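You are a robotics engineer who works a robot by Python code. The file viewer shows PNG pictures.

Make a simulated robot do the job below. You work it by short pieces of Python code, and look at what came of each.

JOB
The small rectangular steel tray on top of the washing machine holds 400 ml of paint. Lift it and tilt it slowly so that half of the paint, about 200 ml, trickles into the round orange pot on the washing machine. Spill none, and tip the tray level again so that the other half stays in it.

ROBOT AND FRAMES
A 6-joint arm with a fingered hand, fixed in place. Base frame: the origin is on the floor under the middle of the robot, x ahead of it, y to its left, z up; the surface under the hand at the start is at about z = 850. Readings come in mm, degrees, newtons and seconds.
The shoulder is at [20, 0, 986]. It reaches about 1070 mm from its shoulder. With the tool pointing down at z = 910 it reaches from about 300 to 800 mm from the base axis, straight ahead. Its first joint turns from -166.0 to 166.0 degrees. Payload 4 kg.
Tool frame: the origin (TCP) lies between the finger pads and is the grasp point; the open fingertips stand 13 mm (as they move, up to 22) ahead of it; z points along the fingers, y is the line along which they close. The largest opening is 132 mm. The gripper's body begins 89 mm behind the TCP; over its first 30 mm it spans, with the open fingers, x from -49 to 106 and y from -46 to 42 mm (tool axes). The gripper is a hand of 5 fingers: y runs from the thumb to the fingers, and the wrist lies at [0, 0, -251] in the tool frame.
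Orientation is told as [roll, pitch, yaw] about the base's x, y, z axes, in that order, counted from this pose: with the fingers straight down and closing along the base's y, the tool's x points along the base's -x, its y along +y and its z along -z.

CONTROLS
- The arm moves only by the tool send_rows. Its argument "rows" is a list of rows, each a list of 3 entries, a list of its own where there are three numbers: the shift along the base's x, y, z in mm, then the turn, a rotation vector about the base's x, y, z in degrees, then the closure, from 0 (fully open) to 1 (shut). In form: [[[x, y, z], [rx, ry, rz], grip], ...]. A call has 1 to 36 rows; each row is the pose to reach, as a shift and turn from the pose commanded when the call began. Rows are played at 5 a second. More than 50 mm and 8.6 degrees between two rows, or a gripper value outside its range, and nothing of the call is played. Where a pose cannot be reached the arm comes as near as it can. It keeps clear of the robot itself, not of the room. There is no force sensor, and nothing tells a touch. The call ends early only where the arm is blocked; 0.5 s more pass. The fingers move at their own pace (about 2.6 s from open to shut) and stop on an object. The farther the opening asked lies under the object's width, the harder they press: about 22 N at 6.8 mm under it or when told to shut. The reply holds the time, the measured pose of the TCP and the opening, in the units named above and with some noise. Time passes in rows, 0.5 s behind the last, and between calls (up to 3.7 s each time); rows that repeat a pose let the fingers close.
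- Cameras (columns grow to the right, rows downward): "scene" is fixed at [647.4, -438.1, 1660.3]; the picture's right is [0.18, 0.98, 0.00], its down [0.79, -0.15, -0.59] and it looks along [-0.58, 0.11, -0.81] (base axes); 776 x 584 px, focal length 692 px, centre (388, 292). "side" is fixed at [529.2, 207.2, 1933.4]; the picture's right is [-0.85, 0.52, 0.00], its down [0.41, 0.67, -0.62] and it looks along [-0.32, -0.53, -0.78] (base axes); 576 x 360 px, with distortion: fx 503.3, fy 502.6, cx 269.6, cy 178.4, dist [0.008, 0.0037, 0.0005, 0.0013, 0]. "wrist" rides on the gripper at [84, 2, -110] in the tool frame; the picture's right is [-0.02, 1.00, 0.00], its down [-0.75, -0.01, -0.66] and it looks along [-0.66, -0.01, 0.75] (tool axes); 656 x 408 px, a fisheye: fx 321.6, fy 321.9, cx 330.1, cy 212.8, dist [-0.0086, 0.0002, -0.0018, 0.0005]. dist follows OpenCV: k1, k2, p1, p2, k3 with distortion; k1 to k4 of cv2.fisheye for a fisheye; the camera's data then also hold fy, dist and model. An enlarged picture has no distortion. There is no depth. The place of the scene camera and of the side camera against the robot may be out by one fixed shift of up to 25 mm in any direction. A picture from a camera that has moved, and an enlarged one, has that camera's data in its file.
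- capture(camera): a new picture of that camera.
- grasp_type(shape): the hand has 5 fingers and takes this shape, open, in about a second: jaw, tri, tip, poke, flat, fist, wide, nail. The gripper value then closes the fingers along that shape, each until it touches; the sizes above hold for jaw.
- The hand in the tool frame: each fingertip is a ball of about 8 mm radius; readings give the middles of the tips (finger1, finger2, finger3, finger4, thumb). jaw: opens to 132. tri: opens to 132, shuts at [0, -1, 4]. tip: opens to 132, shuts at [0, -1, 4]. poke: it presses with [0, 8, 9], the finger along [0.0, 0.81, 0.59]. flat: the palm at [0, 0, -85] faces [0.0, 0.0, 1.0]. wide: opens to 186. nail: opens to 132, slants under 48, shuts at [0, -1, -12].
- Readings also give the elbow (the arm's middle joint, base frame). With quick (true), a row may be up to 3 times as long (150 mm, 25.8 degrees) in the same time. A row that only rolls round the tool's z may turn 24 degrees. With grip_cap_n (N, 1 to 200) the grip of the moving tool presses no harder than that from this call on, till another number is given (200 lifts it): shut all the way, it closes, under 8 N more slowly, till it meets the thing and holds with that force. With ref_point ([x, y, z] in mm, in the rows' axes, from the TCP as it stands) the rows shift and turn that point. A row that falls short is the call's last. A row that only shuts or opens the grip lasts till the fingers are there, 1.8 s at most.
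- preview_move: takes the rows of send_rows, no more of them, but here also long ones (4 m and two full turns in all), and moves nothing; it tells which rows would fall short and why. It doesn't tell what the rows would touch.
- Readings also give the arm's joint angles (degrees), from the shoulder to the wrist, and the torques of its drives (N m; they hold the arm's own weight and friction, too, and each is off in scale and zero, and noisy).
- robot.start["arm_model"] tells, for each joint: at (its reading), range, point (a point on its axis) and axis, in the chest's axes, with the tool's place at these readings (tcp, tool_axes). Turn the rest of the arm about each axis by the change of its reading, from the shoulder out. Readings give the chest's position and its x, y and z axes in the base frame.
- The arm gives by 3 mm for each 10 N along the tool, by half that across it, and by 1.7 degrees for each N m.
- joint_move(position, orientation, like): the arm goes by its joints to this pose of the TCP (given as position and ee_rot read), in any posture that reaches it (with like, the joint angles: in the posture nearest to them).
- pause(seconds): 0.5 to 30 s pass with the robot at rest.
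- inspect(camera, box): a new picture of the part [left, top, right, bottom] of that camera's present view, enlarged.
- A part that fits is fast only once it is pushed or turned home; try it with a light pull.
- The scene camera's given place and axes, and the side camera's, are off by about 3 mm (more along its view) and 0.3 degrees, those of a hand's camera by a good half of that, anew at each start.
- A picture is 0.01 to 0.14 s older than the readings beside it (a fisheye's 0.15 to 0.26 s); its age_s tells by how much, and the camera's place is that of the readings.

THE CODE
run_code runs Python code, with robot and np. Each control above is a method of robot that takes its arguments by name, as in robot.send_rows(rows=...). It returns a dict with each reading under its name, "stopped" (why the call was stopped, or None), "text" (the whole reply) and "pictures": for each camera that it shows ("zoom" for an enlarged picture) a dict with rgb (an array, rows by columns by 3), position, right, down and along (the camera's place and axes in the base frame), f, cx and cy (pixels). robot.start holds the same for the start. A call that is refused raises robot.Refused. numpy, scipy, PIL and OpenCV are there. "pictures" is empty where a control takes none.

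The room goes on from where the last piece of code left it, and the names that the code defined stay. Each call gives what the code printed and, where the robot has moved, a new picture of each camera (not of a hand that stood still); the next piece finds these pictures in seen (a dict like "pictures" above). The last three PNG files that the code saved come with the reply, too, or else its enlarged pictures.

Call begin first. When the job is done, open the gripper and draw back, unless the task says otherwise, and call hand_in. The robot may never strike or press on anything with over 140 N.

Request:
begin()

```text
The code runs in /workdir/runs/start0.
time: 0.0
position: [96.1, -366.3, 1269.7]
ee_rot: [0.0, 0.0, 0.1]
grip_width: 132.0
shape: jaw
fingertips: [[35.3, 74.4, 4.8], [12.5, 73.0, 4.9], [-12.4, 74.1, 5.3], [-34.5, 74.3, 5.1], [0.3, -76.2, 2.5]]
joint angles: [78.3, -2.2, 0.0, 85.8, -0.3, 96.3, -168.0]
joint torques: [-1.34, -10.59, -0.44, -9.11, 0.19, -0.14, 0.08]
elbow: [22.3, -22.9, 1438.0]
chest position: [0.6, 0.0, 985.3]
chest axes: [[1.0, 0.0004, 0.0], [-0.0004, 1.0, 0.0], [0.0, 0.0, 1.0]]
at 0 s; pictures: scene, wrist, side
```

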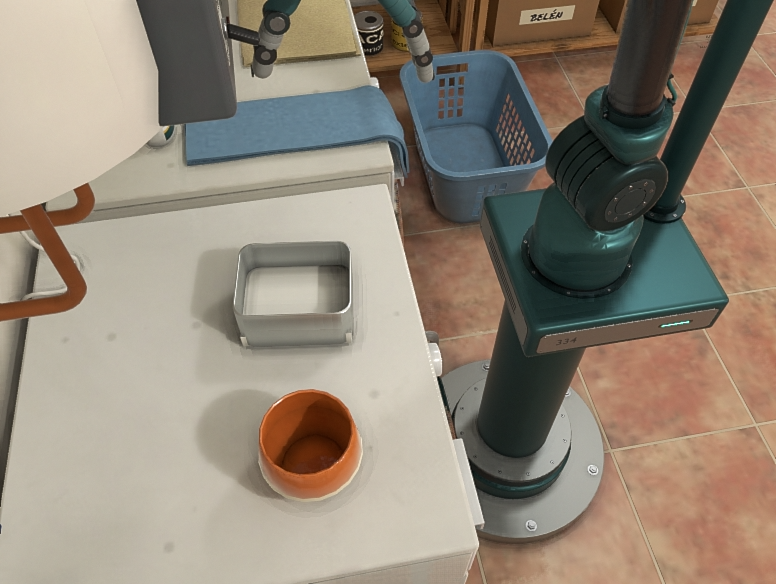

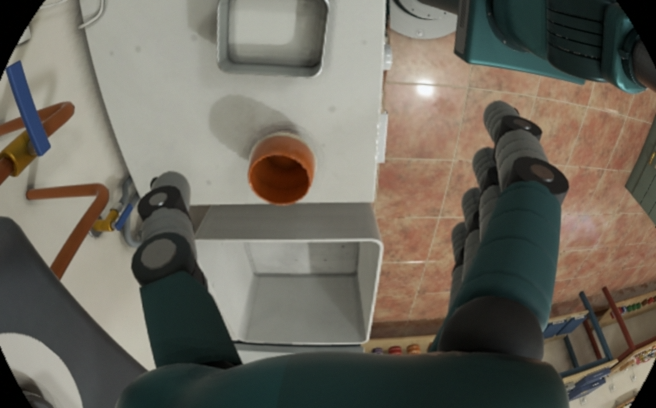

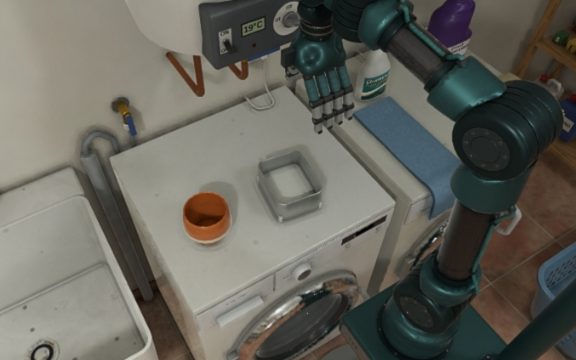

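```python
import pprint
s=robot.start
for k,v in s.items():
    if k=='pictures':
        for c,p in v.items():
            print(c,{a:(b if a!='rgb' else b.shape) for a,b in p.items()})
    else: print(k,v)
from PIL import Image
r1=robot.inspect(camera='scene',box=[210,220,390,355])
r2=robot.inspect(camera='scene',box=[225,375,405,510])
r3=robot.inspect(camera='side',box=[170,130,350,260])
print(r1['text'])
print({a:(b if a!='rgb' else b.shape) for a,b in r1['pictures']['zoom'].items()})
```

```text
stopped None
text time: 0.0
position: [96.1, -366.3, 1269.7]
ee_rot: [0.0, 0.0, 0.1]
grip_width: 132.0
shape: jaw
fingertips: [[35.3, 74.4, 4.8], [12.5, 73.0, 4.9], [-12.4, 74.1, 5.3], [-34.5, 74.3, 5.1], [0.3, -76.2, 2.5]]
joint angles: [78.3, -2.2, 0.0, 85.8, -0.3, 96.3, -168.0]
joint torques: [-1.34, -10.59, -0.44, -9.11, 0.19, -0.14, 0.08]
elbow: [22.3, -22.9, 1438.0]
chest position: [0.6, 0.0, 985.3]
chest axes: [[1.0, 0.0004, 0.0], [-0.0004, 1.0, 0.0], [0.0, 0.0, 1.0]]
time 0.0
position [96.1, -366.3, 1269.7]
ee_rot [0.0, 0.0, 0.1]
grip_width 132.0
shape jaw
fingertips [[35.3, 74.4, 4.8], [12.5, 73.0, 4.9], [-12.4, 74.1, 5.3], [-34.5, 74.3, 5.1], [0.3, -76.2, 2.5]]
joint angles [78.3, -2.2, 0.0, 85.8, -0.3, 96.3, -168.0]
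joint torques [-1.34, -10.59, -0.44, -9.11, 0.19, -0.14, 0.08]
elbow [22.3, -22.9, 1438.0]
chest position [0.6, 0.0, 985.3]
chest axes [[1.0, 0.0004, 0.0], [-0.0004, 1.0, 0.0], [0.0, 0.0, 1.0]]
scene {'position': array([ 647.4, -438.1, 1660.3]), 'right': array([0.1819, 0.9833, 0.    ]), 'down': array([ 0.7915, -0.1464, -0.5933]), 'along': array([-0.5834,  0.1079, -0.805 ]), 'f': 691.8, 'cx': 388.0, 'cy': 292.0, 'age_s': 0.098, 'rgb': (584, 776, 3)}
wrist {'position': array([  12.2, -366.1, 1377.3]), 'right': array([ 2.050e-02,  9.998e-01, -4.000e-04]), 'down': array([ 0.7525, -0.0152,  0.6585]), 'along': array([ 0.6582, -0.0138, -0.7526]), 'f': 321.6, 'cx': 330.1, 'cy': 212.8, 'fy': 321.9, 'dist': array([-0.0086,  0.0002, -0.0018,  0.0005]), 'model': 'fisheye', 'age_s': 0.165, 'rgb': (408, 656, 3)}
side {'position': array([ 529.2,  207.2, 1933.4]), 'right': array([-0.8544,  0.5196,  0.    ]), 'down': array([ 0.4064,  0.6682, -0.6232]), 'along': array([-0.3239, -0.5325, -0.782 ]), 'f': 503.3, 'cx': 269.6, 'cy': 178.4, 'fy': 502.6, 'dist': array([0.008 , 0.0037, 0.0005, 0.0013, 0.    ]), 'model': 'radial', 'age_s': 0.118, 'rgb': (360, 576, 3)}
arm_model {'at': [78.28, -2.16, 0.0, 85.85, -0.28, 96.31, -168.03], 'range': [[-164.0, 164.0], [-84.0, 118.0], [0.0, 0.0], [2.0, 147.0], [-84.0, 84.0], [-115.0, 115.0], [-172.0, 172.0]], 'point': [[20.0, 0.0, -176.1], [20.0, 0.0, 0.0], [19.0, 5.0, 136.3], [24.7, -22.7, 455.9], [78.9, -284.2, 526.1], [96.3, -365.9, 535.3], [96.3, -366.0, 465.3]], 'axis': [[0.0, 0.0, -1.0], [0.9792, 0.2031, 0.0], [0.0, 0.0, 0.0], [0.9792, 0.2031, 0.0], [0.0223, -0.1077, -0.9939], [0.9782, 0.2079, -0.0005], [-0.0005, -0.0003, -1.0]], 'slides': [False, False, False, False, False, False, False], 'tcp': [96.2, -366.0, 284.0], 'tool_axes': [[-1.0, -0.0004,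 0.0005], [-0.0004, 1.0, -0.0003], [-0.0005, -0.0003, -1.0]]}
4.31 times; it has an f, cx and cy of its own
{'position': array([ 647.4, -438.1, 1660.3]), 'right': array([0.1819, 0.9833, 0.    ]), 'down': array([ 0.7915, -0.1464, -0.5933]), 'along': array([-0.5834,  0.1079, -0.805 ]), 'f': 2982.5, 'cx': 767.4, 'cy': 311.4, 'age_s': 0.098, 'rgb': (584, 776, 3)}
at 0 s; pictures: 002_zoom.png, 003_zoom.png, 004_zoom.png
```

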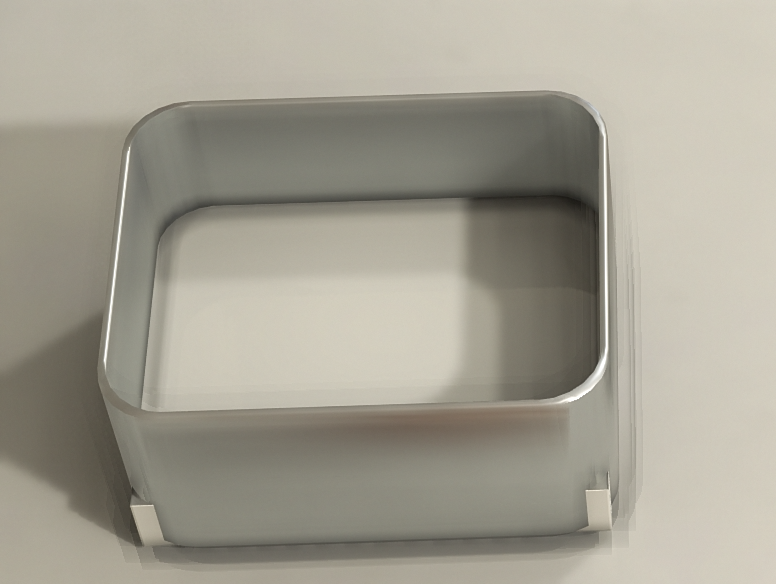

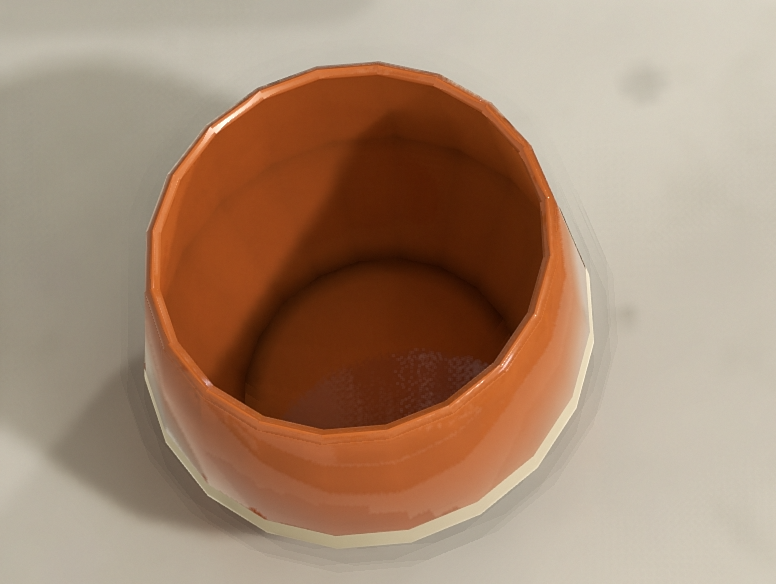

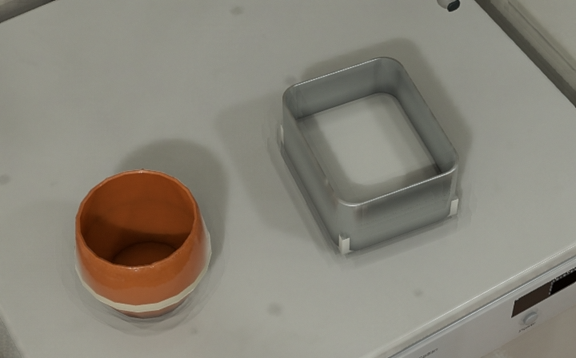

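```python
import cv2
from scipy.spatial.transform import Rotation as Rot
from scipy.optimize import least_squares
def camR(c): return np.array([c['right'],c['down'],c['along']],float)
def ray(c,u,v):
    fx=c['f'];fy=c.get('fy',fx)
    K=np.array([[fx,0,c['cx']],[0,fy,c['cy']],[0,0,1.]])
    p=np.array([[[u,v]]],float)
    if c.get('model')=='fisheye':
        x=(u-c['cx'])/fx;y=(v-c['cy'])/fy;td=np.hypot(x,y);t=td;k=c['dist']
        for _ in range(20): t=td/(1+k[0]*t**2+k[1]*t**4+k[2]*t**6+k[3]*t**8)
        d=np.array([np.sin(t)*x/max(td,1e-9),np.sin(t)*y/max(td,1e-9),np.cos(t)])
    elif c.get('model')=='radial':
        q=cv2.undistortPoints(p,K,np.array(c['dist']))[0,0]; d=np.array([q[0],q[1],1])
    else: d=np.array([(u-c['cx'])/fx,(v-c['cy'])/fy,1])
    d=camR(c).T@d
    return np.array(c['position'],float),d/np.linalg.norm(d)
def proj(c,P):
    P=np.atleast_2d(P).astype(float)
    q=(P-np.array(c['position']))@camR(c).T
    fx=c['f'];fy=c.get('fy',fx)
    if c.get('model')=='fisheye':
        r=np.hypot(q[:,0],q[:,1]);t=np.arctan2(r,q[:,2]);k=c['dist']
        td=t*(1+k[0]*t**2+k[1]*t**4+k[2]*t**6+k[3]*t**8)
        x=td*q[:,0]/np.maximum(r,1e-9);y=td*q[:,1]/np.maximum(r,1e-9)
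    else:
        x=q[:,0]/q[:,2];y=q[:,1]/q[:,2]
        if c.get('model')=='radial':
            k1,k2,p1,p2,k3=c['dist'];r2=x*x+y*y;a=1+k1*r2+k2*r2**2+k3*r2**3
            x,y=x*a+2*p1*x*y+p2*(r2+2*x*x),y*a+p1*(r2+2*y*y)+2*p2*x*y
    return np.c_[fx*x+c['cx'],fy*y+c['cy']]
def onz(c,u,v,z):
    o,d=ray(c,u,v);return o+d*(z-o[2])/d[2]
def tri(obs):
    A=np.zeros((3,3));b=np.zeros(3);rs=[]
    for c,u,v in obs:
        o,d=ray(c,u,v);M=np.eye(3)-np.outer(d,d);A+=M;b+=M@o;rs.append((o,M))
    P=np.linalg.solve(A,b)
    return P,[round(float(np.linalg.norm(M@(P-o))),1) for o,M in rs]
np.set_printoptions(precision=1,suppress=True)
Z1=r1['pictures']['zoom'];Z2=r2['pictures']['zoom'];Z3=r3['pictures']['zoom']
W0=s['pictures']['wrist']
print('pot',tri([(Z2,350,247),(Z3,136,219)]),tri([(Z2,350,247),(Z3,136,219),(W0,280,179)]))
print('liq corner R',tri([(Z1,609,490),(Z3,345,238)]))
print('bot corner R',tri([(Z1,611,529),(Z3,346,252)]))
r4=robot.inspect(camera='wrist',box=[180,0,380,220])
```

```text
pot (array([ 301.2, -467.8,  940.8]), [0.4, 0.4]) (array([ 306.6, -460. ,  953.4]), [7.2, 2.9, 6.7])
liq corner R (array([ 131.5, -394.8,  870.1]), [2.6, 2.6])
bot corner R (array([ 129.9, -395.1,  844.9]), [2.8, 2.8])
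at 0 s; pictures: 005_zoom.png
```

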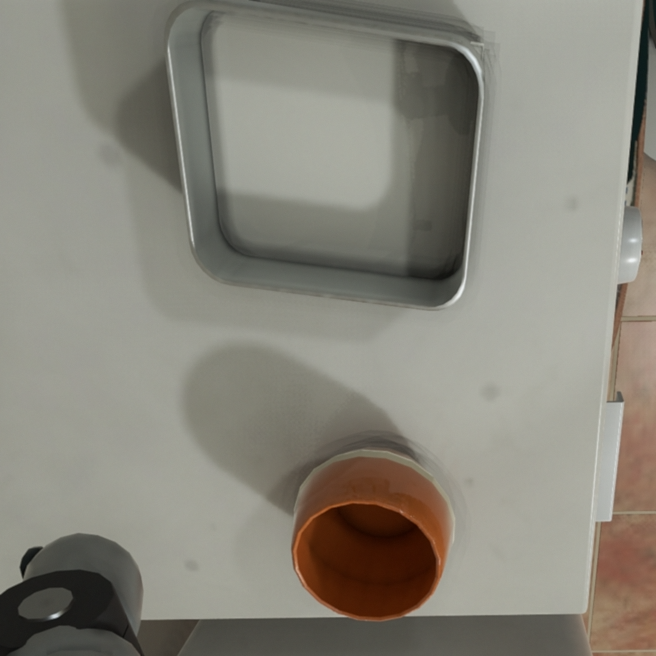

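```python
r5=robot.inspect(camera='side',box=[130,0,400,170])
r6=robot.inspect(camera='scene',box=[0,0,450,340])
```

```text
at 0 s; pictures: 006_zoom.png, 007_zoom.png
```

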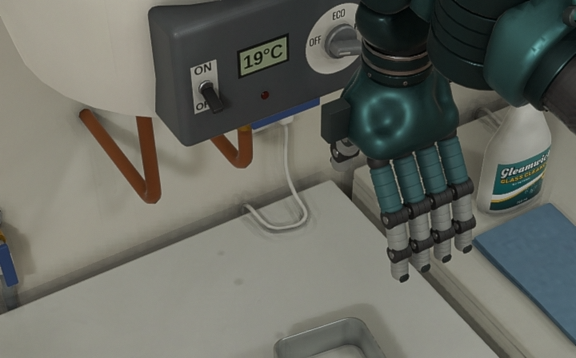

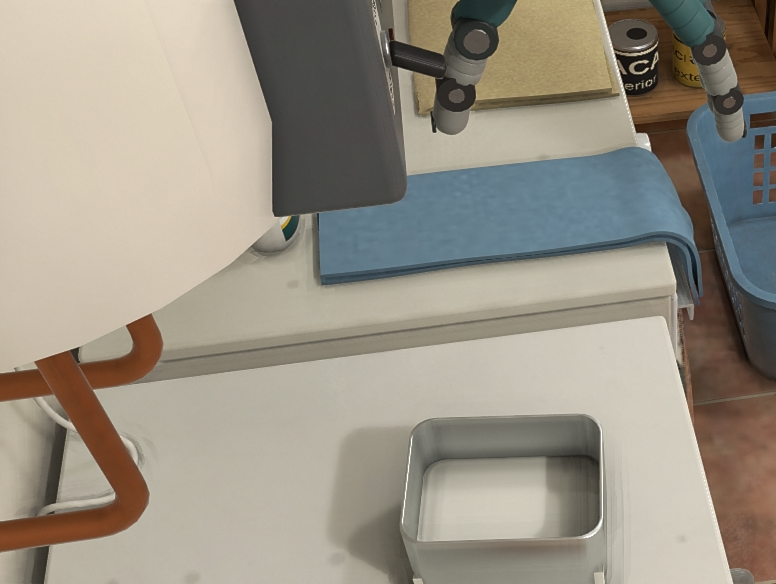

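```python
Z5=r5['pictures']['zoom'];Z6=r6['pictures']['zoom']
print('box corner',tri([(Z6,405,200),(Z5,188,146)]))
print('switch',tri([(Z6,445,68),(Z5,217,107)]))
print('pipe bend',tri([(Z6,135,515),(Z5,152,198)]))
print('pipe bend2',tri([(Z6,150,360),(Z5,243,163)]))
print('thumb',tri([(Z6,452,118),(Z5,343,160)]))
print('finger',tri([(Z6,731,128),(Z5,399,275)]))
sc=s['pictures']['scene'];sd=s['pictures']['side']
for n,(u,v) in dict(a=(386,185),b=(478,545),c=(40,230)).items(): print(n,onz(sc,u,v,850))
for n,(u,v) in dict(a=(394,205),b=(196,312),c=(110,156),d=(286,86)).items(): print(n,onz(sd,u,v,850))
```

```text
box corner (array([ 227.9, -474.8, 1328.9]), [1.4, 1.4])
switch (array([ 209.4, -449.6, 1378.4]), [2.4, 2.4])
pipe bend (array([ 194.4, -668.6, 1102.9]), [2.2, 2.2])
pipe bend2 (array([  74. , -667.1, 1104.9]), [0.8, 0.8])
thumb (array([  76.8, -453.6, 1261.4]), [2.3, 2.3])
finger (array([ 114.1, -303.4, 1258.8]), [0.3, 0.3])
a [-155.1 -293.   850. ]
b [ 433.1 -293.6  850. ]
c [-156.4 -840.8  850. ]
a [-153.2 -283.3  850. ]
b [ 425.2 -285.6  850. ]
c [ 427.2 -837.4  850. ]
d [-162.9 -829.1  850. ]
at 0 s; pictures: none, as the robot has not moved
```

```python
AM=s['arm_model'];CH=np.array([0,0,985.7])
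def fk(q,full=False):
    R=np.eye(3);t=np.zeros(3);pts=[]
    for i in range(7):
        a=np.array(AM['axis'][i]);p=np.array(AM['point'][i])
        pts.append(R@p+t+CH)
        if np.linalg.norm(a)<.5: continue
        Ri=Rot.from_rotvec(a/np.linalg.norm(a)*np.radians(q[i]-AM['at'][i])).as_matrix()
        t=R@(p-Ri@p)+t;R=R@Ri
    P=R@np.array(AM['tcp'])+t+CH;Rt=R@np.array(AM['tool_axes']).T
    return (P,Rt,np.array(pts)) if full else (P,Rt)
R0=np.diag([-1.,1,-1])
def rpy2R(e): return Rot.from_euler('xyz',e,degrees=True).as_matrix()@R0
def R2rpy(R): return Rot.from_matrix(R@R0.T).as_euler('xyz',degrees=True)
idx=[0,1,3,4,5,6];lo=np.array([AM['range'][i][0] for i in idx]);hi=np.array([AM['range'][i][1] for i in idx])
def ik(P,R,q0):
    def f(x):
        q=np.zeros(7);q[idx]=x;p,r=fk(q)
        return np.r_[p-P,300*Rot.from_matrix(r@R.T).as_rotvec()]
    x0=np.clip(np.array(q0,float)[idx],lo+.01,hi-.01)
    o=least_squares(f,x0,bounds=(lo,hi));q=np.zeros(7);q[idx]=o.x
    return q,float(np.linalg.norm(o.fun))
cur={'P':np.array([96.1,-366.2,1269.7]),'R':rpy2R([0,0,0]),'g':0.}
last=s
def mkrows(poses,g=None):
    rows=[]
    for i,(P,R) in enumerate(poses):
        gg=cur['g'] if g is None else (g[i] if hasattr(g,'__len__') else g)
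        rows.append([[float(a) for a in P-cur['P']],[float(a) for a in np.degrees(Rot.from_matrix(R@cur['R'].T).as_rotvec())],float(gg)])
    return rows
def show(r):
    print('t',r['time'],'pos',r['position'],'rot',r['ee_rot'],'w',r['grip_width'],'q',r['joint angles'],'stopped',r['stopped'])
def play(poses,g=None,quiet=False,**kw):
    global last
    for k in range(0,len(poses),36):
        ch=poses[k:k+36];gg=g[k:k+36] if hasattr(g,'__len__') else g
        rows=mkrows(ch,gg)
        last=robot.send_rows(rows=rows,**kw)
        cur['P']=ch[-1][0].copy();cur['R']=ch[-1][1].copy();cur['g']=rows[-1][2]
        e=np.linalg.norm(np.array(last['position'])-cur['P'])
        if last['stopped'] or e>8:
            print(last['text']);raise RuntimeError('off by %.1f'%e)
    if not quiet: show(last)
    return last
def line(P,R=None,step=20,ang=4,P0=None,Rs=None,ease=False):
    P0=cur['P'] if P0 is None else P0;Rs=cur['R'] if Rs is None else Rs
    R=Rs if R is None else R;P=np.array(P,float)
    rv=Rot.from_matrix(R@Rs.T).as_rotvec()
    n=max(np.linalg.norm(P-P0)/step,np.degrees(np.linalg.norm(rv))/ang,1)
    n=int(np.ceil(n*(1.57 if ease else 1)))
    ts=[(i+1)/n for i in range(n)]
    if ease: ts=[.5-.5*np.cos(np.pi*t) for t in ts]
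    return [(P0+(P-P0)*t,Rot.from_rotvec(rv*t).as_matrix()@Rs) for t in ts]
def chk(poses,q0=None,every=1):
    q=np.array(last['joint angles']) if q0 is None else q0
    for i,(P,R) in enumerate(poses):
        q,e=ik(P,R,q)
        if i%every==0 or e>1 or i==len(poses)-1: print(i,P,q,'err %.1f'%e)
    return q
a=line([96,-330,1200]);b=line([60,-400,1060],rpy2R([0,0,-20]),P0=a[-1][0])
chk(a+b,every=3)
print(robot.preview_move(rows=mkrows(a+b))['text'])
```

```text
0 [  96.1 -357.1 1252.3] [  78.    -3.7    0.    90.3    0.    93.4 -168. ] err 0.0
3 [  96. -330. 1200.] [  77.    -7.7    0.   102.6   -0.    85.1 -167. ] err 0.0
6 [  84.  -353.3 1153.3] [  79.7   -4.9    0.   107.3   -0.    77.6 -163.1] err 0.0
9 [  72.  -376.7 1106.7] [  82.1   -1.2    0.   111.1    0.    70.2 -158.8] err 0.0
12 [  60. -400. 1060.] [  84.3    3.2    0.   113.8    0.    63.  -154.3] err 0.0
every row is in reach
fingertips at the last pose, as now bent (base frame): [[52.0, -318.0, 1055.0], [74.0, -326.0, 1055.0], [97.0, -334.0, 1055.0], [118.0, -342.0, 1055.0], [34.0, -471.0, 1057.0]]
at 0 s; pictures: scene, wrist, side
```

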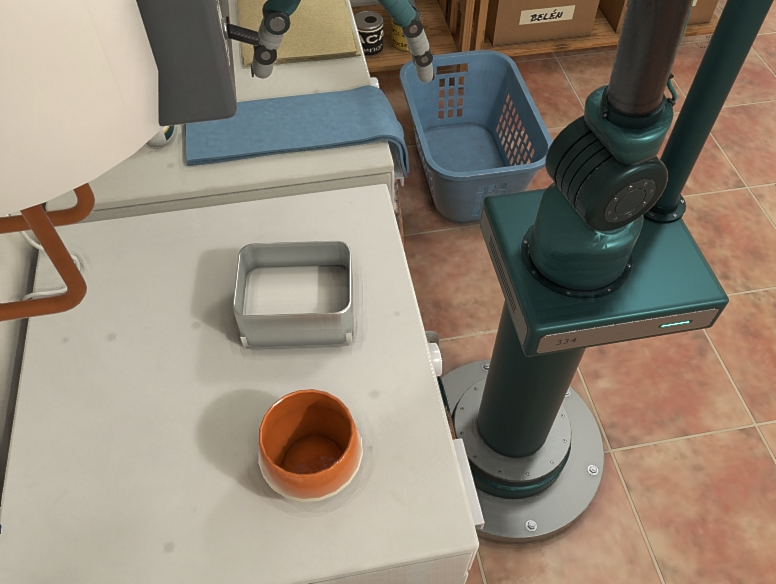

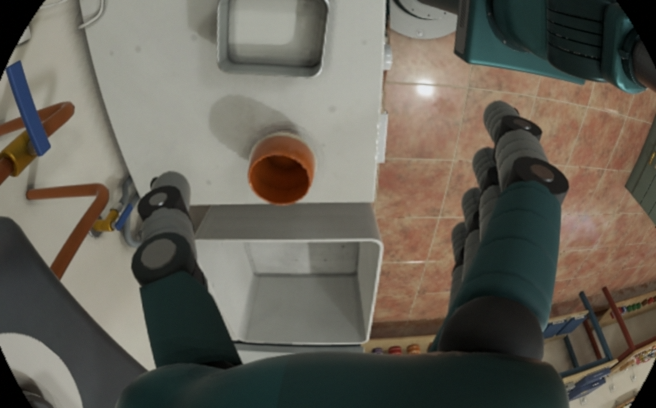

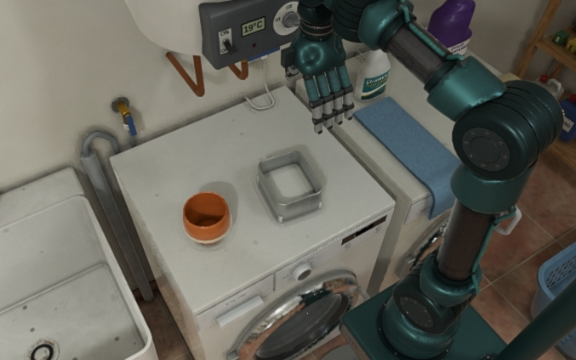

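```python
SH=np.array([17.5,11,6.])
def ony(c,u,v,y):
    o,d=ray(c,u,v);return o+d*(y-o[1])/d[1]
print('knob',ony(Z5,345,42,-460)+SH,'panel bottom',ony(Z5,320,97,-476)+SH)
a=line([96,-330,1200]);b=line([40,-345,1060],rpy2R([0,0,-25]),P0=a[-1][0])
chk(a+b,every=30)
play(a+b)
robot.pause(seconds=0.5)
V=[]
V.append(robot.capture(camera='wrist')['pictures']['wrist'])
```

```text
knob [  92.6 -449.  1396.8] panel bottom [ 107.1 -465.  1334.2]
0 [  96.1 -357.1 1252.3] [  78.    -3.7    0.    90.3    0.    93.4 -168. ] err 0.0
11 [  40. -345. 1060.] [  86.7   -3.7    0.   121.5    0.    62.2 -151.7] err 0.0
t 3.0 pos [39.4, -345.1, 1059.6] rot [0.2, 0.0, -25.1] w 132.0 q [86.7, -3.7, 0.0, 121.6, 0.0, 62.2, -151.6] stopped None
at 3 s; pictures: scene, wrist, side
```

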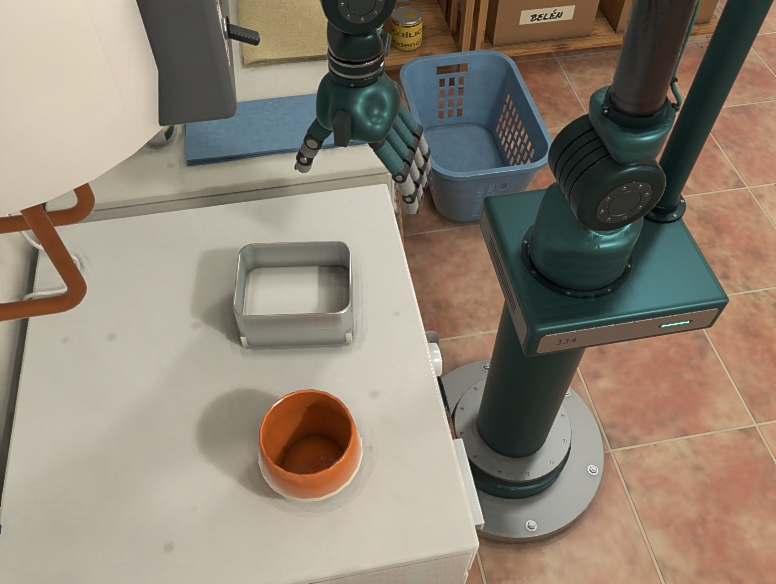

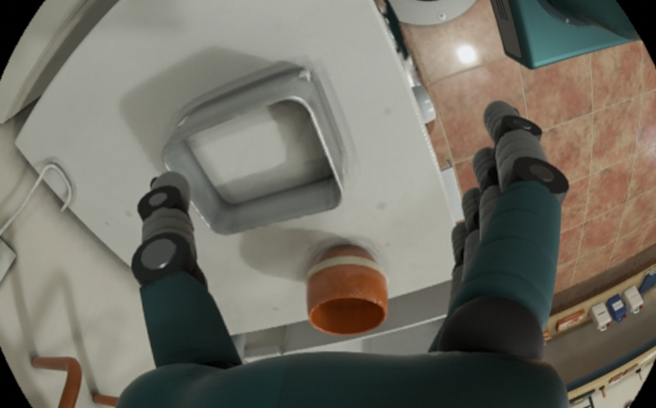

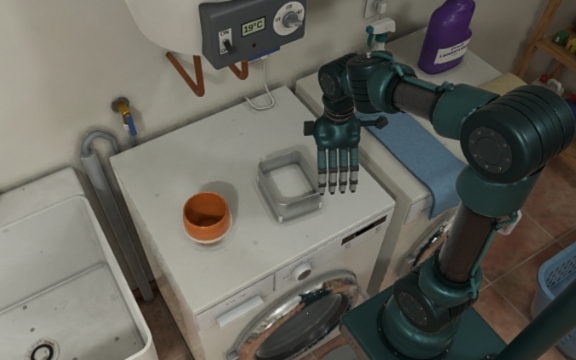

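```python
def zoom_at(cam,c,P,half,name=None):
    u,v=proj(c,P)[0];H,W=c['rgb'].shape[:2]
    box=[int(max(0,u-half)),int(max(0,v-half)),int(min(W,u+half)),int(min(H,v+half))]
    z=robot.inspect(camera=cam,box=box)['pictures']['zoom']
    if name: Image.fromarray(z['rgb']).save(name)
    return z
T0=np.array([100,-455,890.]);PT=np.array([318,-457,915.])
TZ=[];PZ=[]
TZ.append(zoom_at('wrist',V[-1],T0,115,'t0.png'));PZ.append(zoom_at('wrist',V[-1],PT,65))
a=line([30,-450,1000],rpy2R([0,0,-15]));chk(a,every=30);play(a);robot.pause(seconds=0.5)
V.append(robot.capture(camera='wrist')['pictures']['wrist'])
TZ.append(zoom_at('wrist',V[-1],T0,140,'t1.png'));PZ.append(zoom_at('wrist',V[-1],PT,65))
a=line([190,-400,1030],rpy2R([0,0,-15]));chk(a,every=30);play(a);robot.pause(seconds=0.5)
V.append(robot.capture(camera='wrist')['pictures']['wrist'])
TZ.append(zoom_at('wrist',V[-1],T0,140));PZ.append(zoom_at('wrist',V[-1],PT,85,'p2.png'))
```

```text
0 [  38.6 -360.  1051.4] [  87.    -1.5    0.   120.6    0.    60.9 -153.5] err 0.0
6 [  30. -450. 1000.] [  88.7   12.     0.   112.9    0.    55.2 -163.7] err 0.0
t 5.3 pos [29.8, -449.7, 1001.2] rot [-0.2, 0.1, -14.9] w 132.0 q [88.6, 12.0, 0.0, 112.8, 0.3, 55.1, -164.0] stopped None
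0 [  47.8 -444.4 1003.3] [  86.4   11.2    0.   113.3    0.    55.5 -161.4] err 0.0
8 [ 190. -400. 1030.] [  67.     8.5    0.   112.3    0.    59.2 -142. ] err 0.0
t 8.1 pos [191.2, -399.4, 1029.9] rot [-0.3, 0.2, -15.0] w 132.0 q [66.6, 8.4, 0.0, 112.3, 0.6, 59.2, -142.2] stopped None
at 9 s; pictures: scene, wrist, side, t0.png, t1.png, p2.png
```

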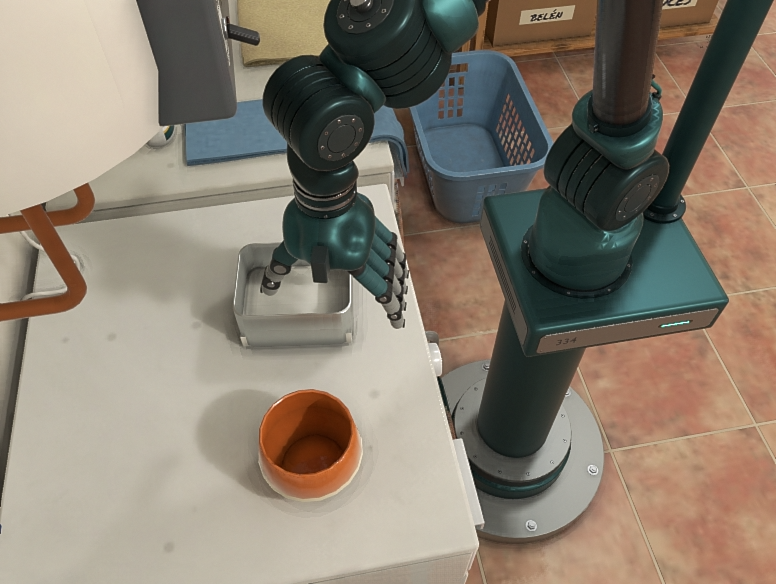

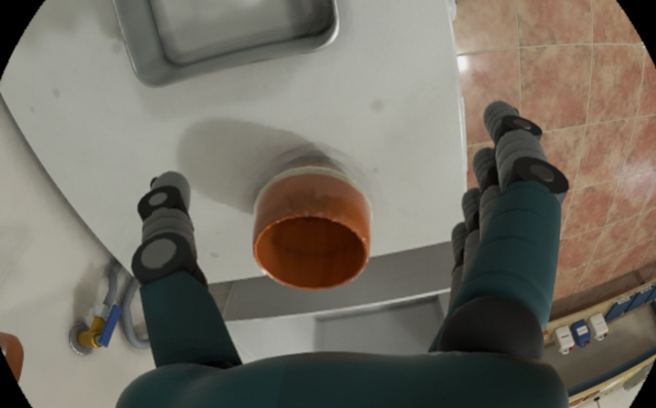

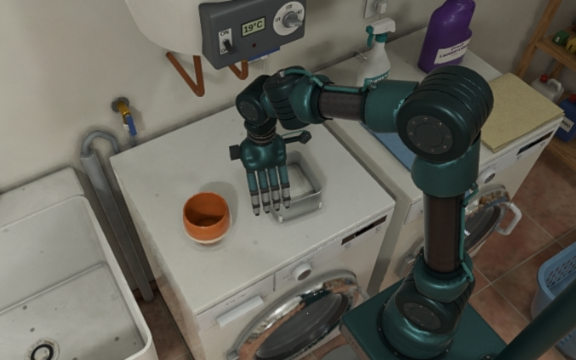

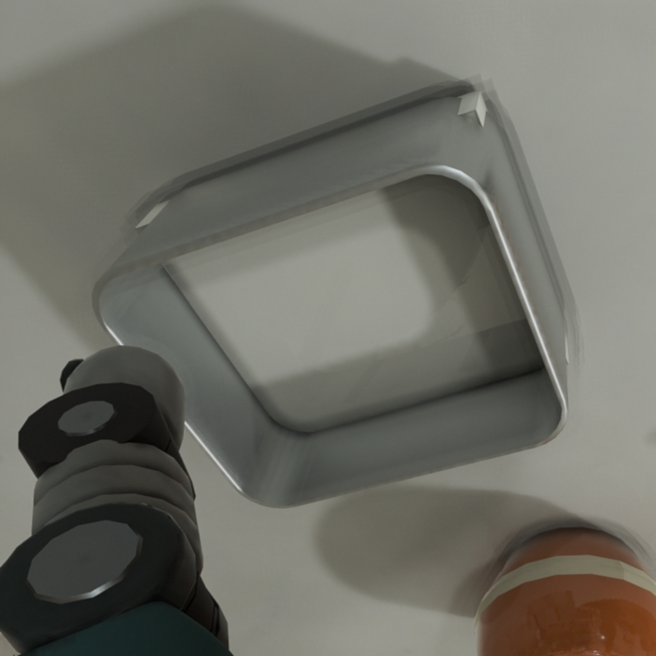

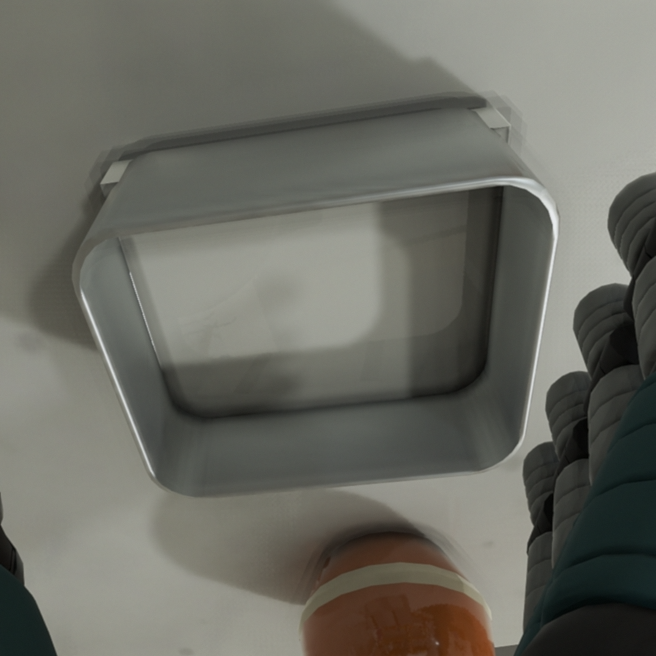

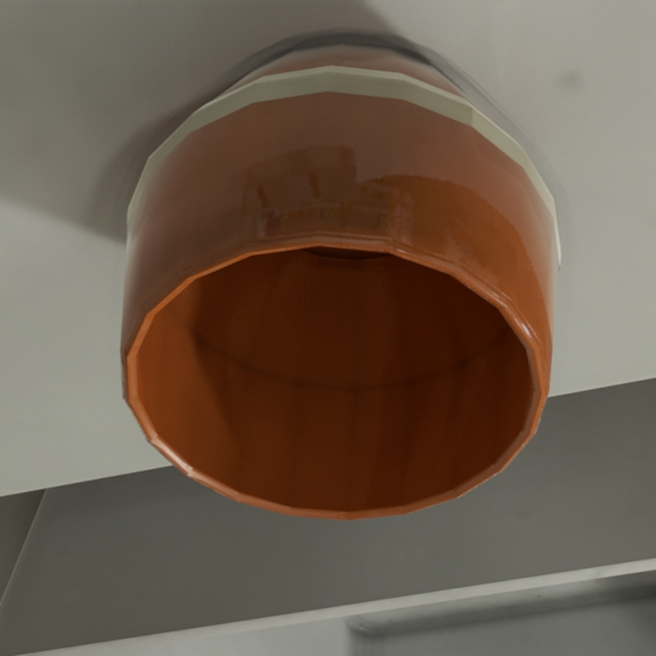

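```python
Z4=r4['pictures']['zoom']
def shifted(c,sh):
    d=dict(c);d['position']=np.array(c['position'])+sh;return d
tp=[(Z1,1,[(190,104),(300,101),(400,97),(545,93),(580,101),(600,122),(604,150),(604,250),(603,350),(595,382),(570,400),(500,404),(350,410),(170,416),(130,409),(106,385),(104,360),(115,260),(126,155),(140,124),(165,109)]),
(TZ[1],0,[(505,182),(535,190),(553,215),(548,270),(535,360),(524,430),(512,457),(480,472),(350,483),(200,495),(170,488),(152,468),(120,385),(82,295),(82,262),(100,238),(130,228),(300,204),(420,189)]),
(TZ[0],0,[(440,170),(470,180),(490,210),(525,300),(562,400),(562,425),(540,445),(420,475),(290,505),(260,500),(240,487),(190,422),(110,333),(98,305),(110,280),(140,260),(290,212)]),
(Z4,0,[(172,30),(170,60),(180,150),(192,245),(205,270),(225,283),(330,296),(435,306),(455,300),(463,280),(472,180),(482,80),(478,55),(460,42),(330,20)]),
(Z3,2,[(284,97),(292,86),(335,72),(380,58),(398,62),(428,111),(456,158),(452,171),(405,188),(355,204),(339,199),(312,150)])]
pp=[(Z2,1,[(375,67),(318,72),(260,93),(213,131),(174,178),(154,233),(154,292),(171,342),(210,388),(262,420),(325,433),(385,430),(447,408),(500,368),(532,318),(548,258),(546,200),(525,145),(490,108),(440,79)]),
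(PZ[2],0,[(305,242),(255,249),(192,275),(148,314),(128,355),(130,400),(152,440),(192,476),(240,501),(290,513),(345,516),(405,510),(455,494),(500,468),(532,432),(544,390),(535,343),(503,304),(455,271),(385,246)]),
(Z4,0,[(365,500),(330,507),(304,528),(294,555),(303,585),(330,608),(370,619),(410,609),(437,585),(442,555),(428,525),(400,506)]),
(Z3,2,[(140,171),(110,179),(86,197),(77,222),(83,247),(105,263),(135,268),(165,260),(188,240),(195,215),(188,190),(165,176)])]
def sdrr(xy,cx,cy,yaw,W,L,r):
    c,s_=np.cos(yaw),np.sin(yaw);d=xy-[cx,cy];x=c*d[:,0]+s_*d[:,1];y=-s_*d[:,0]+c*d[:,1]
    qx=np.abs(x)-W/2+r;qy=np.abs(y)-L/2+r
    return np.hypot(np.maximum(qx,0),np.maximum(qy,0))+np.minimum(np.maximum(qx,qy),0)-r
def res(p):
    out=[];shs=[np.zeros(3),p[11:14],p[14:17]]
    for c,k,pts in tp:
        c=shifted(c,shs[k]);xy=np.array([onz(c,u,v,p[6])[:2] for u,v in pts]);out+=list(sdrr(xy,*p[:6]))
    for c,k,pts in pp:
        c=shifted(c,shs[k]);xy=np.array([onz(c,u,v,p[10])[:2] for u,v in pts]);out+=list(np.linalg.norm(xy-p[7:9],axis=1)-p[9])
    out+=list((p[11:14]-SH)/4)+list((p[14:17]-SH)/4)
    return np.array(out)
o=least_squares(res,[100,-455,.1,110,135,15,925,318,-457,46,946,*SH,*SH],loss='soft_l1')
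F=o.x;print('tray c',F[:2],'yaw',np.degrees(F[2]),'W L r z',F[3:7]);print('pot',F[7:11]);print('sh',F[11:14],F[14:17]);print(np.round(o.fun,1), o.fun.std())
SHS=F[11:14];SHD=F[14:17]
Z1s=shifted(Z1,SHS);Z3s=shifted(Z3,SHD)
print('liq corner -x+y top',tri([(TZ[0],479,108),(TZ[1],509,126)]),'bot',tri([(TZ[0],481,90),(TZ[1],496,107)]))
for nm,c,u,v in [('R top',Z1s,609,490),('R bot',Z1s,611,529),('L top',Z1s,132,505),('L bot',Z1s,142,545)]:
    print(nm,[onz(c,u,v,z) for z in (850,855,875,880)])
```

```text
tray c [  81.7 -449. ] yaw -8.156109558330273 W L r z [122.5 151.7  18.6 925.2]
pot [ 317.5 -456.2   52.1  943.4]
sh [17.4 10.7  4. ] [17.7 12.   3. ]
[ 0.  -0.2  0.2  0.   0.1  0.3  0.6  0.3 -0.3  1.   1.1 -0.   0.3  0.3
 -0.1  0.1  0.3  0.4  0.6  0.5  0.1 -1.8 -1.7 -0.9 -0.3  0.3  0.5  2.2
  2.3  1.4  0.3  0.3 -0.1 -0.   1.1 -0.5 -0.8 -0.5 -0.2 -0.6  0.2  0.5
 -0.4 -0.2 -0.7 -0.9 -0.4 -0.5 -1.8 -2.3 -1.4 -2.5  0.4 -0.  -0.4  2.3
  1.3 -1.2  0.1  0.8  0.8  0.7  0.8  0.3 -1.4 -0.  -1.1 -1.4 -0.3  2.2
  1.1  1.  -0.9 -0.  -0.2 -0.4  0.5 -0.8 -0.4  1.4  0.8 -0.2 -1.4 -2.5
 -0.1 -0.1  0.1 -0.7  0.1  0.2  0.1  0.1 -0.4 -0.3 -0.6 -0.2  0.2  0.4
 -0.3 -0.8 -0.4  0.4  0.2  0.3  0.2  0.4  0.2  0.2  0.4  0.4  0.1  0.1
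  0.5 -0.2 -1.  -0.8 -0.7 -0.1  0.5  0.5  0.7  0.1  0.   0.5 -1.4 -2.2
 -1.9  0.3  2.   1.7  1.2 -1.   0.6  1.5  2.2  1.  -0.  -0.9  0.3  0.1
  1.1 -0.3 -0.9 -1.2 -1.2 -1.6  0.6 -1.  -0.  -0.1 -0.5  0.1  0.2 -0.7] 0.910863043586067
liq corner -x+y top (array([  34.2, -366.6,  871.9]), [0.9, 0.9]) bot (array([  32.9, -366.3,  853. ]), [0.7, 0.7])
R top [array([ 136.1, -381.9,  850. ]), array([ 139.4, -382.2,  855. ]), array([ 152.3, -383.3,  875. ]), array([ 155.6, -383.6,  880. ])]
R bot [array([ 151. , -383.5,  850. ]), array([ 154.2, -383.8,  855. ]), array([ 166.8, -384.9,  875. ]), array([ 169.9, -385.1,  880. ])]
L top [array([ 113.7, -534.6,  850. ]), array([ 117.1, -533.9,  855. ]), array([ 130.7, -531.3,  875. ]), array([ 134. , -530.6,  880. ])]
L bot [array([ 129.6, -532.3,  850. ]), array([ 132.9, -531.7,  855. ]), array([ 146.1, -529.1,  875. ]), array([ 149.3, -528.4,  880. ])]
at 9 s; pictures: none, as the robot has not moved
```

```python
scs=shifted(sc,SHS);Z5s=shifted(Z5,SHD);Z6s=shifted(Z6,SHS)
sil=[(Z6s,[(272,222),(240,255),(200,283),(160,308),(100,338),(50,358),(0,376)]),(Z5s,[(3,25),(20,60),(50,92),(80,108),(120,117),(150,116)])]
def boil(P,b):
    P=np.atleast_2d(P);r=np.hypot(P[:,0]-b[0],P[:,1]-b[1]);dz=np.minimum(P[:,2]-b[3],0)
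    k0=np.hypot(r/b[2],dz/b[4]);k1=np.hypot(r/b[2]**2,dz/b[4]**2)
    return k0*(k0-1)/np.maximum(k1,1e-9)
def rb(b):
    out=[]
    for c,pts in sil:
        for u,v in pts:
            o_,d=ray(c,u,v);out.append(boil(o_+np.outer(np.arange(200,1400,2),d),b).min())
    return np.r_[out,(b[0]-152)/5,(b[1]+680)/20,(b[4]-80)/20]
ob=least_squares(rb,[152,-680,180,1330,80]);B=ob.x;print(B,ob.fun)
def boxd(P,l,h):
    q=np.maximum(np.maximum(np.array(l)-P,P-np.array(h)),0);return np.linalg.norm(q,axis=1)
def clear(q):
    P,R,pts=fk(q,True)
    A=np.vstack([np.linspace(pts[3],pts[4],12),np.linspace(pts[4],pts[5],4),np.linspace(pts[5],P-110*R[:,2],6)])
    return min(boil(A,B).min(),boxd(A,[55,-540,1332],[247,-462,1460]).min(),boxd(A,[85,-470,1370],[232,-432,1420]).min())
TY=F[2];TC=np.array([F[0],F[1],850.]);POT=np.array([F[7],F[8],F[10]])
RG=rpy2R([0,0,np.degrees(TY)-90])
def Rz(a): return Rot.from_euler('z',a,degrees=True).as_matrix()
def tiltR(az,th): return Rot.from_rotvec(np.radians(th)*np.array([-np.sin(np.radians(az)),np.cos(np.radians(az)),0])).as_matrix()
for nm,lip,az0,azs in [('far',np.array([-75,60,-25.]),np.degrees(TY)-45,[-53,-40,-25]),('near',np.array([75,-60,-25.]),np.degrees(TY)+135,[127,110])]:
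  for az in azs:
    q=np.array([67,8,0,112,0,59,-60.])
    for th in (0,15,25,32,40):
        R=tiltR(az,th)@Rz(az-az0)@RG
        L=POT+[10*np.cos(np.radians(az)),10*np.sin(np.radians(az)),75*np.cos(np.radians(th))+12]
        P=L-R@lip;q,e=ik(P,R,q)
        print(nm,az,th,P,q,'e %.1f'%e,'clear %.0f'%clear(q))
```

```text
[ 151.6 -660.4  170.6 1329.2    1.4] [-0.   0.1 -0.1 -0.2  0.1  0.   0.1  0.4 -0.1  0.7  0.5  0.8  0.3 -0.1
  1.  -3.9]
far -53 0 [ 274.5 -381.6 1005.4] [ 56.3  12.6   0.  111.    0.   56.4 -48.3] e 0.0 clear 5
far -53 15 [ 272.6 -379.  1028.4] [ 55.5  18.9   0.   99.    2.8  77.1 -50.1] e 0.0 clear 4
far -53 25 [ 273.5 -380.3 1041. ] [ 53.1  24.5   0.   90.7  17.4  89.8 -62.5] e 0.0 clear 5
far -53 32 [ 275.2 -382.6 1048.4] [ 58.1  28.5   0.   85.1 -18.   98.7 -31.5] e 0.0 clear 4
far -53 40 [ 278.3 -386.6 1055. ] [ 56.4  32.9   0.   79.4  -7.1 107.8 -40.8] e 0.0 clear 4
far -40 0 [ 258.8 -393.1 1005.4] [ 58.7  12.8   0.  110.8   0.   56.5 -63.7] e 0.0 clear 5
far -40 15 [ 256.3 -391.1 1028.4] [ 54.1  19.1   0.   99.   15.2  76.  -73.4] e 0.0 clear 4
far -40 25 [ 257.6 -392.1 1041. ] [  46.8   31.2    0.    83.7   78.3   87.1 -129.5] e 3.6 clear 5
far -40 32 [ 259.8 -394.  1048.4] [  46.1   32.7    0.    84.6   84.    86.6 -134.4] e 35.3 clear 7
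far -40 40 [ 263.6 -397.2 1055. ] [  45.4   33.6    0.    86.9   84.    86.1 -133.8] e 71.1 clear 7
far -25 0 [ 244.5 -410.5 1005.4] [ 61.3  13.7   0.  109.5   0.   56.9 -81.3] e 0.0 clear 6
far -25 15 [ 241.6 -409.1 1028.4] [ 53.3  19.7   0.   98.5  25.7  73.6 -97.2] e 0.0 clear 5
far -25 25 [ 243.  -409.8 1041. ] [  46.3   31.8    0.    82.8   82.4   81.1 -146.8] e 0.0 clear 7
far -25 32 [ 245.6 -411.  1048.4] [  45.    32.4    0.    84.9   84.    79.2 -146.8] e 29.5 clear 6
far -25 40 [ 250.2 -413.1 1055. ] [  43.6   33.2    0.    87.7   84.    77.1 -145.2] e 63.5 clear 6
near 127 0 [ 360.4 -530.8 1005.4] [ 57.3  33.1   0.   77.5   0.   69.4 -49.3] e 0.0 clear 6
near 127 15 [ 362.3 -533.4 1028.4] [ 58.1  24.7   0.   89.7  -2.1  50.7 -48.3] e 0.0 clear 3
near 127 25 [ 361.4 -532.1 1041. ] [ 58.7  19.8   0.   98.1  -3.   37.2 -48.3] e 0.0 clear 4
near 127 32 [ 359.7 -529.8 1048.4] [ 59.1  16.7   0.  104.1  -3.6  27.3 -48.5] e 0.0 clear 6
near 127 40 [ 356.6 -525.8 1055. ] [ 59.7  13.7   0.  111.   -4.5  15.4 -49. ] e 0.0 clear 11
near 110 0 [ 336.7 -540.1 1005.4] [ 59.6  32.5   0.   78.6   0.   68.9 -34.6] e 0.0 clear 4
near 110 15 [ 337.8 -543.2 1028.4] [ 57.8  24.3   0.   90.3   5.   50.6 -37. ] e 0.0 clear 3
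near 110 25 [ 337.3 -541.7 1041. ] [ 56.4  19.5   0.   98.6   7.2  37.3 -37. ] e 0.0 clear 4
near 110 32 [ 336.3 -539.  1048.4] [ 55.3  16.5   0.  104.4   8.7  27.6 -36.6] e 0.0 clear 6
near 110 40 [ 334.6 -534.3 1055. ] [ 53.9  13.7   0.  111.2  10.7  16.  -35.5] e 0.0 clear 8
at 9 s; pictures: none, as the robot has not moved
```

```python
B=np.array([152,-665,178,1335,60.])
def chk(poses,q0=None,every=100):
    q=np.array(last['joint angles']) if q0 is None else q0;cm=1e9
    for i,(P,R) in enumerate(poses):
        q,e=ik(P,R,q);c=clear(q);cm=min(cm,c)
        if i%every==0 or e>1 or i==len(poses)-1: print(i,P,q,'err %.1f clear %.0f'%(e,c))
    print('min clear %.0f'%cm)
    return q
lip=np.array([75,-60,-25.]);az0=np.degrees(TY)+135
for az in (120,127,135,145):
    q=np.array([67,8,0,112,0,59,-60.]);out=[]
    for th in (0,10,15,20,25,32,40):
        R=tiltR(az,th)@Rz(az-az0)@RG
        L=POT+[10*np.cos(np.radians(az)),10*np.sin(np.radians(az)),75*np.cos(np.radians(th))+12]
        P=L-R@lip;q,e=ik(P,R,q);out.append(round(clear(q)))
    print(az,out)
a=line([110,-400,1000],RG,ang=6);b=line([TC[0],TC[1],975],RG,P0=a[-1][0],Rs=RG)
chk(a+b)
play(a+b)
r=robot.grasp_type(shape='wide');print(r['text'])
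```

```text
120 [62, 60, 62, 66, 74, 88, 104]
127 [69, 62, 61, 64, 70, 83, 99]
135 [75, 64, 60, 61, 65, 77, 94]
145 [84, 67, 58, 58, 60, 71, 85]
0 [ 184.3 -400.  1027.9] [  67.7    8.4    0.   112.9    0.    58.8 -136.7] err 0.0 clear 77
17 [  81.7 -449.   975. ] [ 82.2  13.9   0.  114.6   0.   51.5 -74. ] err 0.0 clear 83
min clear 77
t 12.7 pos [80.0, -450.6, 974.3] rot [0.2, 0.1, -98.2] w 132.0 q [82.4, 14.1, 0.0, 114.6, -0.3, 51.3, -74.0] stopped None
time: 13.6
position: [80.2, -450.5, 974.6]
ee_rot: [0.2, 0.0, -98.1]
grip_width: 184.1
shape: wide
fingertips: [[34.4, 102.3, -11.2], [12.7, 101.5, -11.9], [-11.9, 101.9, -11.8], [-35.0, 101.9, -12.4], [0.6, -100.3, -14.1]]
joint angles: [82.3, 14.0, 0.0, 114.6, -0.3, 51.2, -74.0]
joint torques: [-1.16, -17.42, -0.41, -8.05, 0.13, -0.19, 0.1]
elbow: [38.9, -149.7, 1418.6]
chest position: [0.6, 0.0, 985.3]
chest axes: [[1.0, 0.0, 0.0], [0.0, 1.0, 0.0], [0.0, 0.0, 1.0]]
at 14 s; pictures: scene, wrist, side
```

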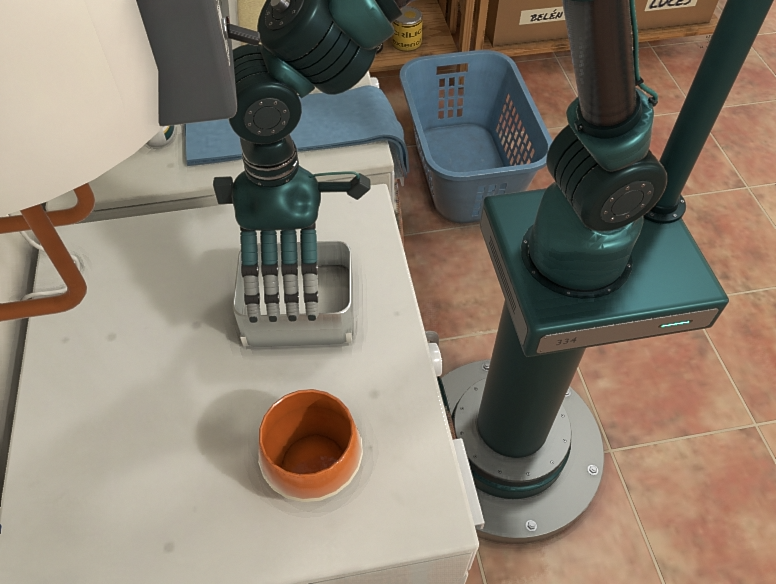

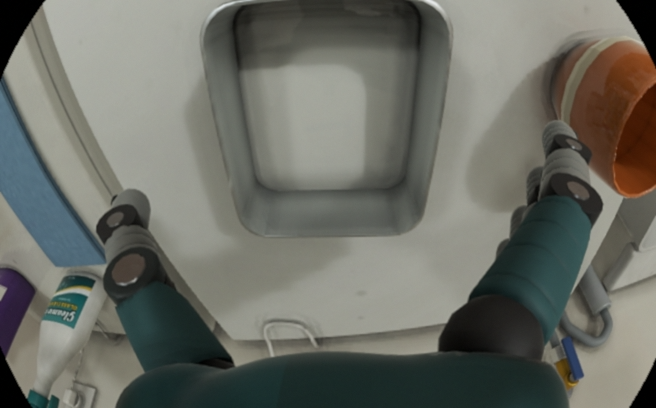

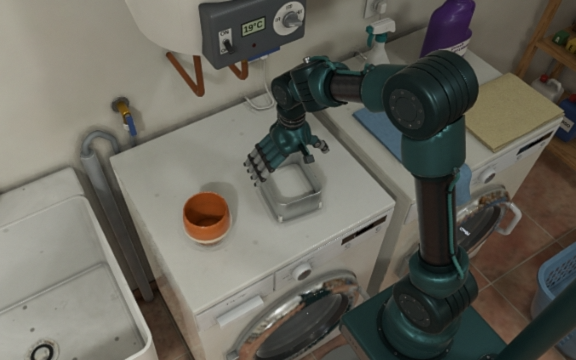

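```python
def toolcam(c,r):
    R=rpy2R(r['ee_rot']);d=dict(c);d['position']=R.T@(np.array(c['position'])-np.array(r['position']))
    for k in('right','down','along'): d[k]=R.T@np.array(c[k])
    return d
def onx(c,u,v,x):
    o_,d=ray(c,u,v);return o_+d*(x-o_[0])/d[0]
Wt=toolcam(W0,s);print(Wt['position'])
print('jaw finger PIP',onx(Wt,541,173,45),'DIP',onx(Wt,519,124,44),'thumb',onx(Wt,155,254,12),onx(Wt,157,200,10))
print('wide finger PIP',onx(Wt,578,189,45),'DIP',onx(Wt,572,143,44),'thumb',onx(Wt,128,268,12),onx(Wt,116,219,10))
print(proj(Wt,[[35,74,5],[0,-76,3],[34.4,102.3,-11.2],[.6,-100.3,-14.1]]))
RT0=Rz(np.degrees(TY))
def graspR(phi): return RT0@Rot.from_euler('x',-phi,degrees=True).as_matrix()@RT0.T@RG
for phi in (15,20,25):
  Rg=graspR(phi);print('phi',phi,Rg[:,2]*10)
  lipt=Rg.T@RT0@np.array([-60,75,23.])
  for az in (115,127,140):
    q=np.array([67,8,0,112,0,59,-60.]);out=[]
    for th in (0,10,15,20,25,32,42):
        R=tiltR(az,th)@Rz(az-az0)@Rg
        L=POT+[10*np.cos(np.radians(az)),10*np.sin(np.radians(az)),75*np.cos(np.radians(th))+12]
        P=L-R@lipt;q,e=ik(P,R,q);out.append(round(clear(q)))
    print(az,out,q,round(e))
V.append(robot.capture(camera='wrist')['pictures']['wrist'])
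zf=robot.inspect(camera='wrist',box=[170,0,490,260])['pictures']['zoom']
```

```text
[  83.9    0.3 -107.6]
jaw finger PIP [ 45.   53.1 -49.1] DIP [ 44.   63.5 -17.9] thumb [ 12.  -59.7 -44.8] [ 10.  -73.8 -13.2]
wide finger PIP [ 45.   62.2 -55.6] DIP [ 44.   81.2 -28.2] thumb [ 12.  -68.3 -51.5] [ 10.  -90.1 -24.8]
[[509.  120.4]
 [173.1 195. ]
 [577.1 145.8]
 [118.1 218.8]]
phi 15 [-0.4 -2.6 -9.7]
115 [96, 102, 107, 113, 120, 133, 154] [ 45.1  14.1   0.  119.1  26.   -1.6 -32. ] 0
127 [101, 103, 106, 111, 116, 127, 146] [ 50.8  12.3   0.  121.   12.4  -5.6 -43.4] 0
140 [106, 103, 104, 107, 111, 120, 134] [ 57.8  11.7   0.  121.6  -3.8  -6.6 -57.1] 0
phi 20 [-0.5 -3.4 -9.4]
115 [108, 115, 120, 127, 134, 147, 169] [ 41.8  15.7   0.  120.5  32.9  -5.5 -28.3] 0
127 [112, 115, 119, 124, 130, 141, 161] [ 47.4  13.1   0.  123.1  19.  -11.1 -39.8] 0
140 [115, 115, 117, 120, 125, 133, 148] [ 55.1  11.8   0.  124.4   1.4 -13.7 -54.7] 0
phi 25 [-0.6 -4.2 -9.1]
115 [121, 129, 134, 141, 149, 161, 183] [ 38.7  17.7   0.  121.6  40.   -8.8 -23.9] 0
127 [124, 128, 133, 138, 145, 156, 175] [ 44.   14.6   0.  124.9  26.2 -16.2 -35.1] 0
140 [126, 127, 130, 134, 139, 147, 161] [ 52.   12.4   0.  126.9   7.4 -20.7 -51.2] 0
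at 14 s; pictures: 031_zoom.png
```

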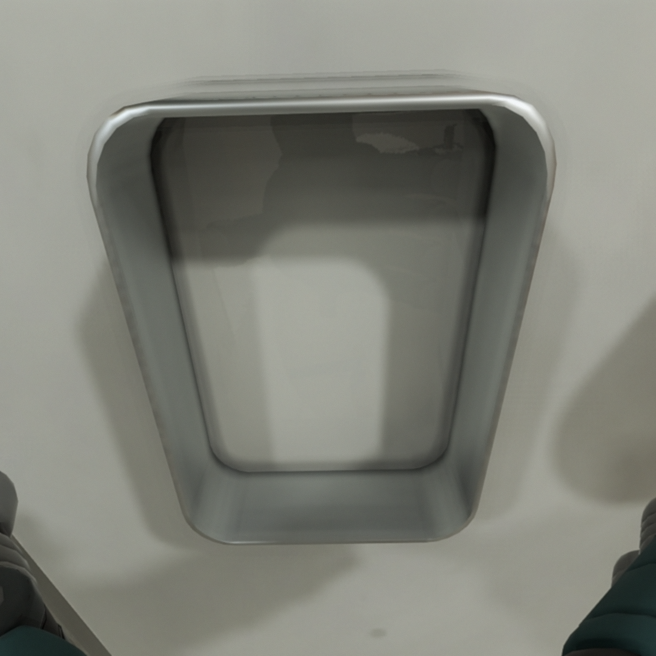

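```python
r=play([(cur['P'],cur['R'])]*5,g=0.30)
print(r['fingertips'])
r=robot.pause(seconds=0.5);print(r['grip_width'],r['fingertips'])
w=robot.capture(camera='wrist')['pictures']['wrist'];Wt=toolcam(w,r);print(Wt['position'],proj(Wt,r['fingertips']))
za=robot.inspect(camera='wrist',box=[420,80,600,330])['pictures']['zoom']
zb=robot.inspect(camera='wrist',box=[90,150,270,370])['pictures']['zoom']
zc=robot.inspect(camera='side',box=[235,110,345,220])['pictures']['zoom']
```

```text
t 15.9 pos [80.2, -450.5, 974.6] rot [0.2, 0.0, -98.1] w 131.3 q [82.3, 14.1, 0.0, 114.6, -0.3, 51.2, -74.0] stopped None
[[34.3, 72.8, 5.7], [11.9, 73.0, 6.3], [-12.2, 73.1, 6.1], [-35.2, 72.8, 5.3], [0.4, -75.9, 3.2]]
131.3 [[34.3, 72.8, 5.7], [11.9, 73.0, 6.3], [-12.2, 73.1, 6.1], [-35.2, 72.8, 5.3], [0.4, -75.9, 3.2]]
[  83.7    4.  -108.8] [[496.7 118.5]
 [485.  162.2]
 [473.1 203.3]
 [461.9 237.2]
 [167.  192.6]]
at 16 s; pictures: scene, wrist, side, 035_zoom.png, 036_zoom.png, 037_zoom.png
```

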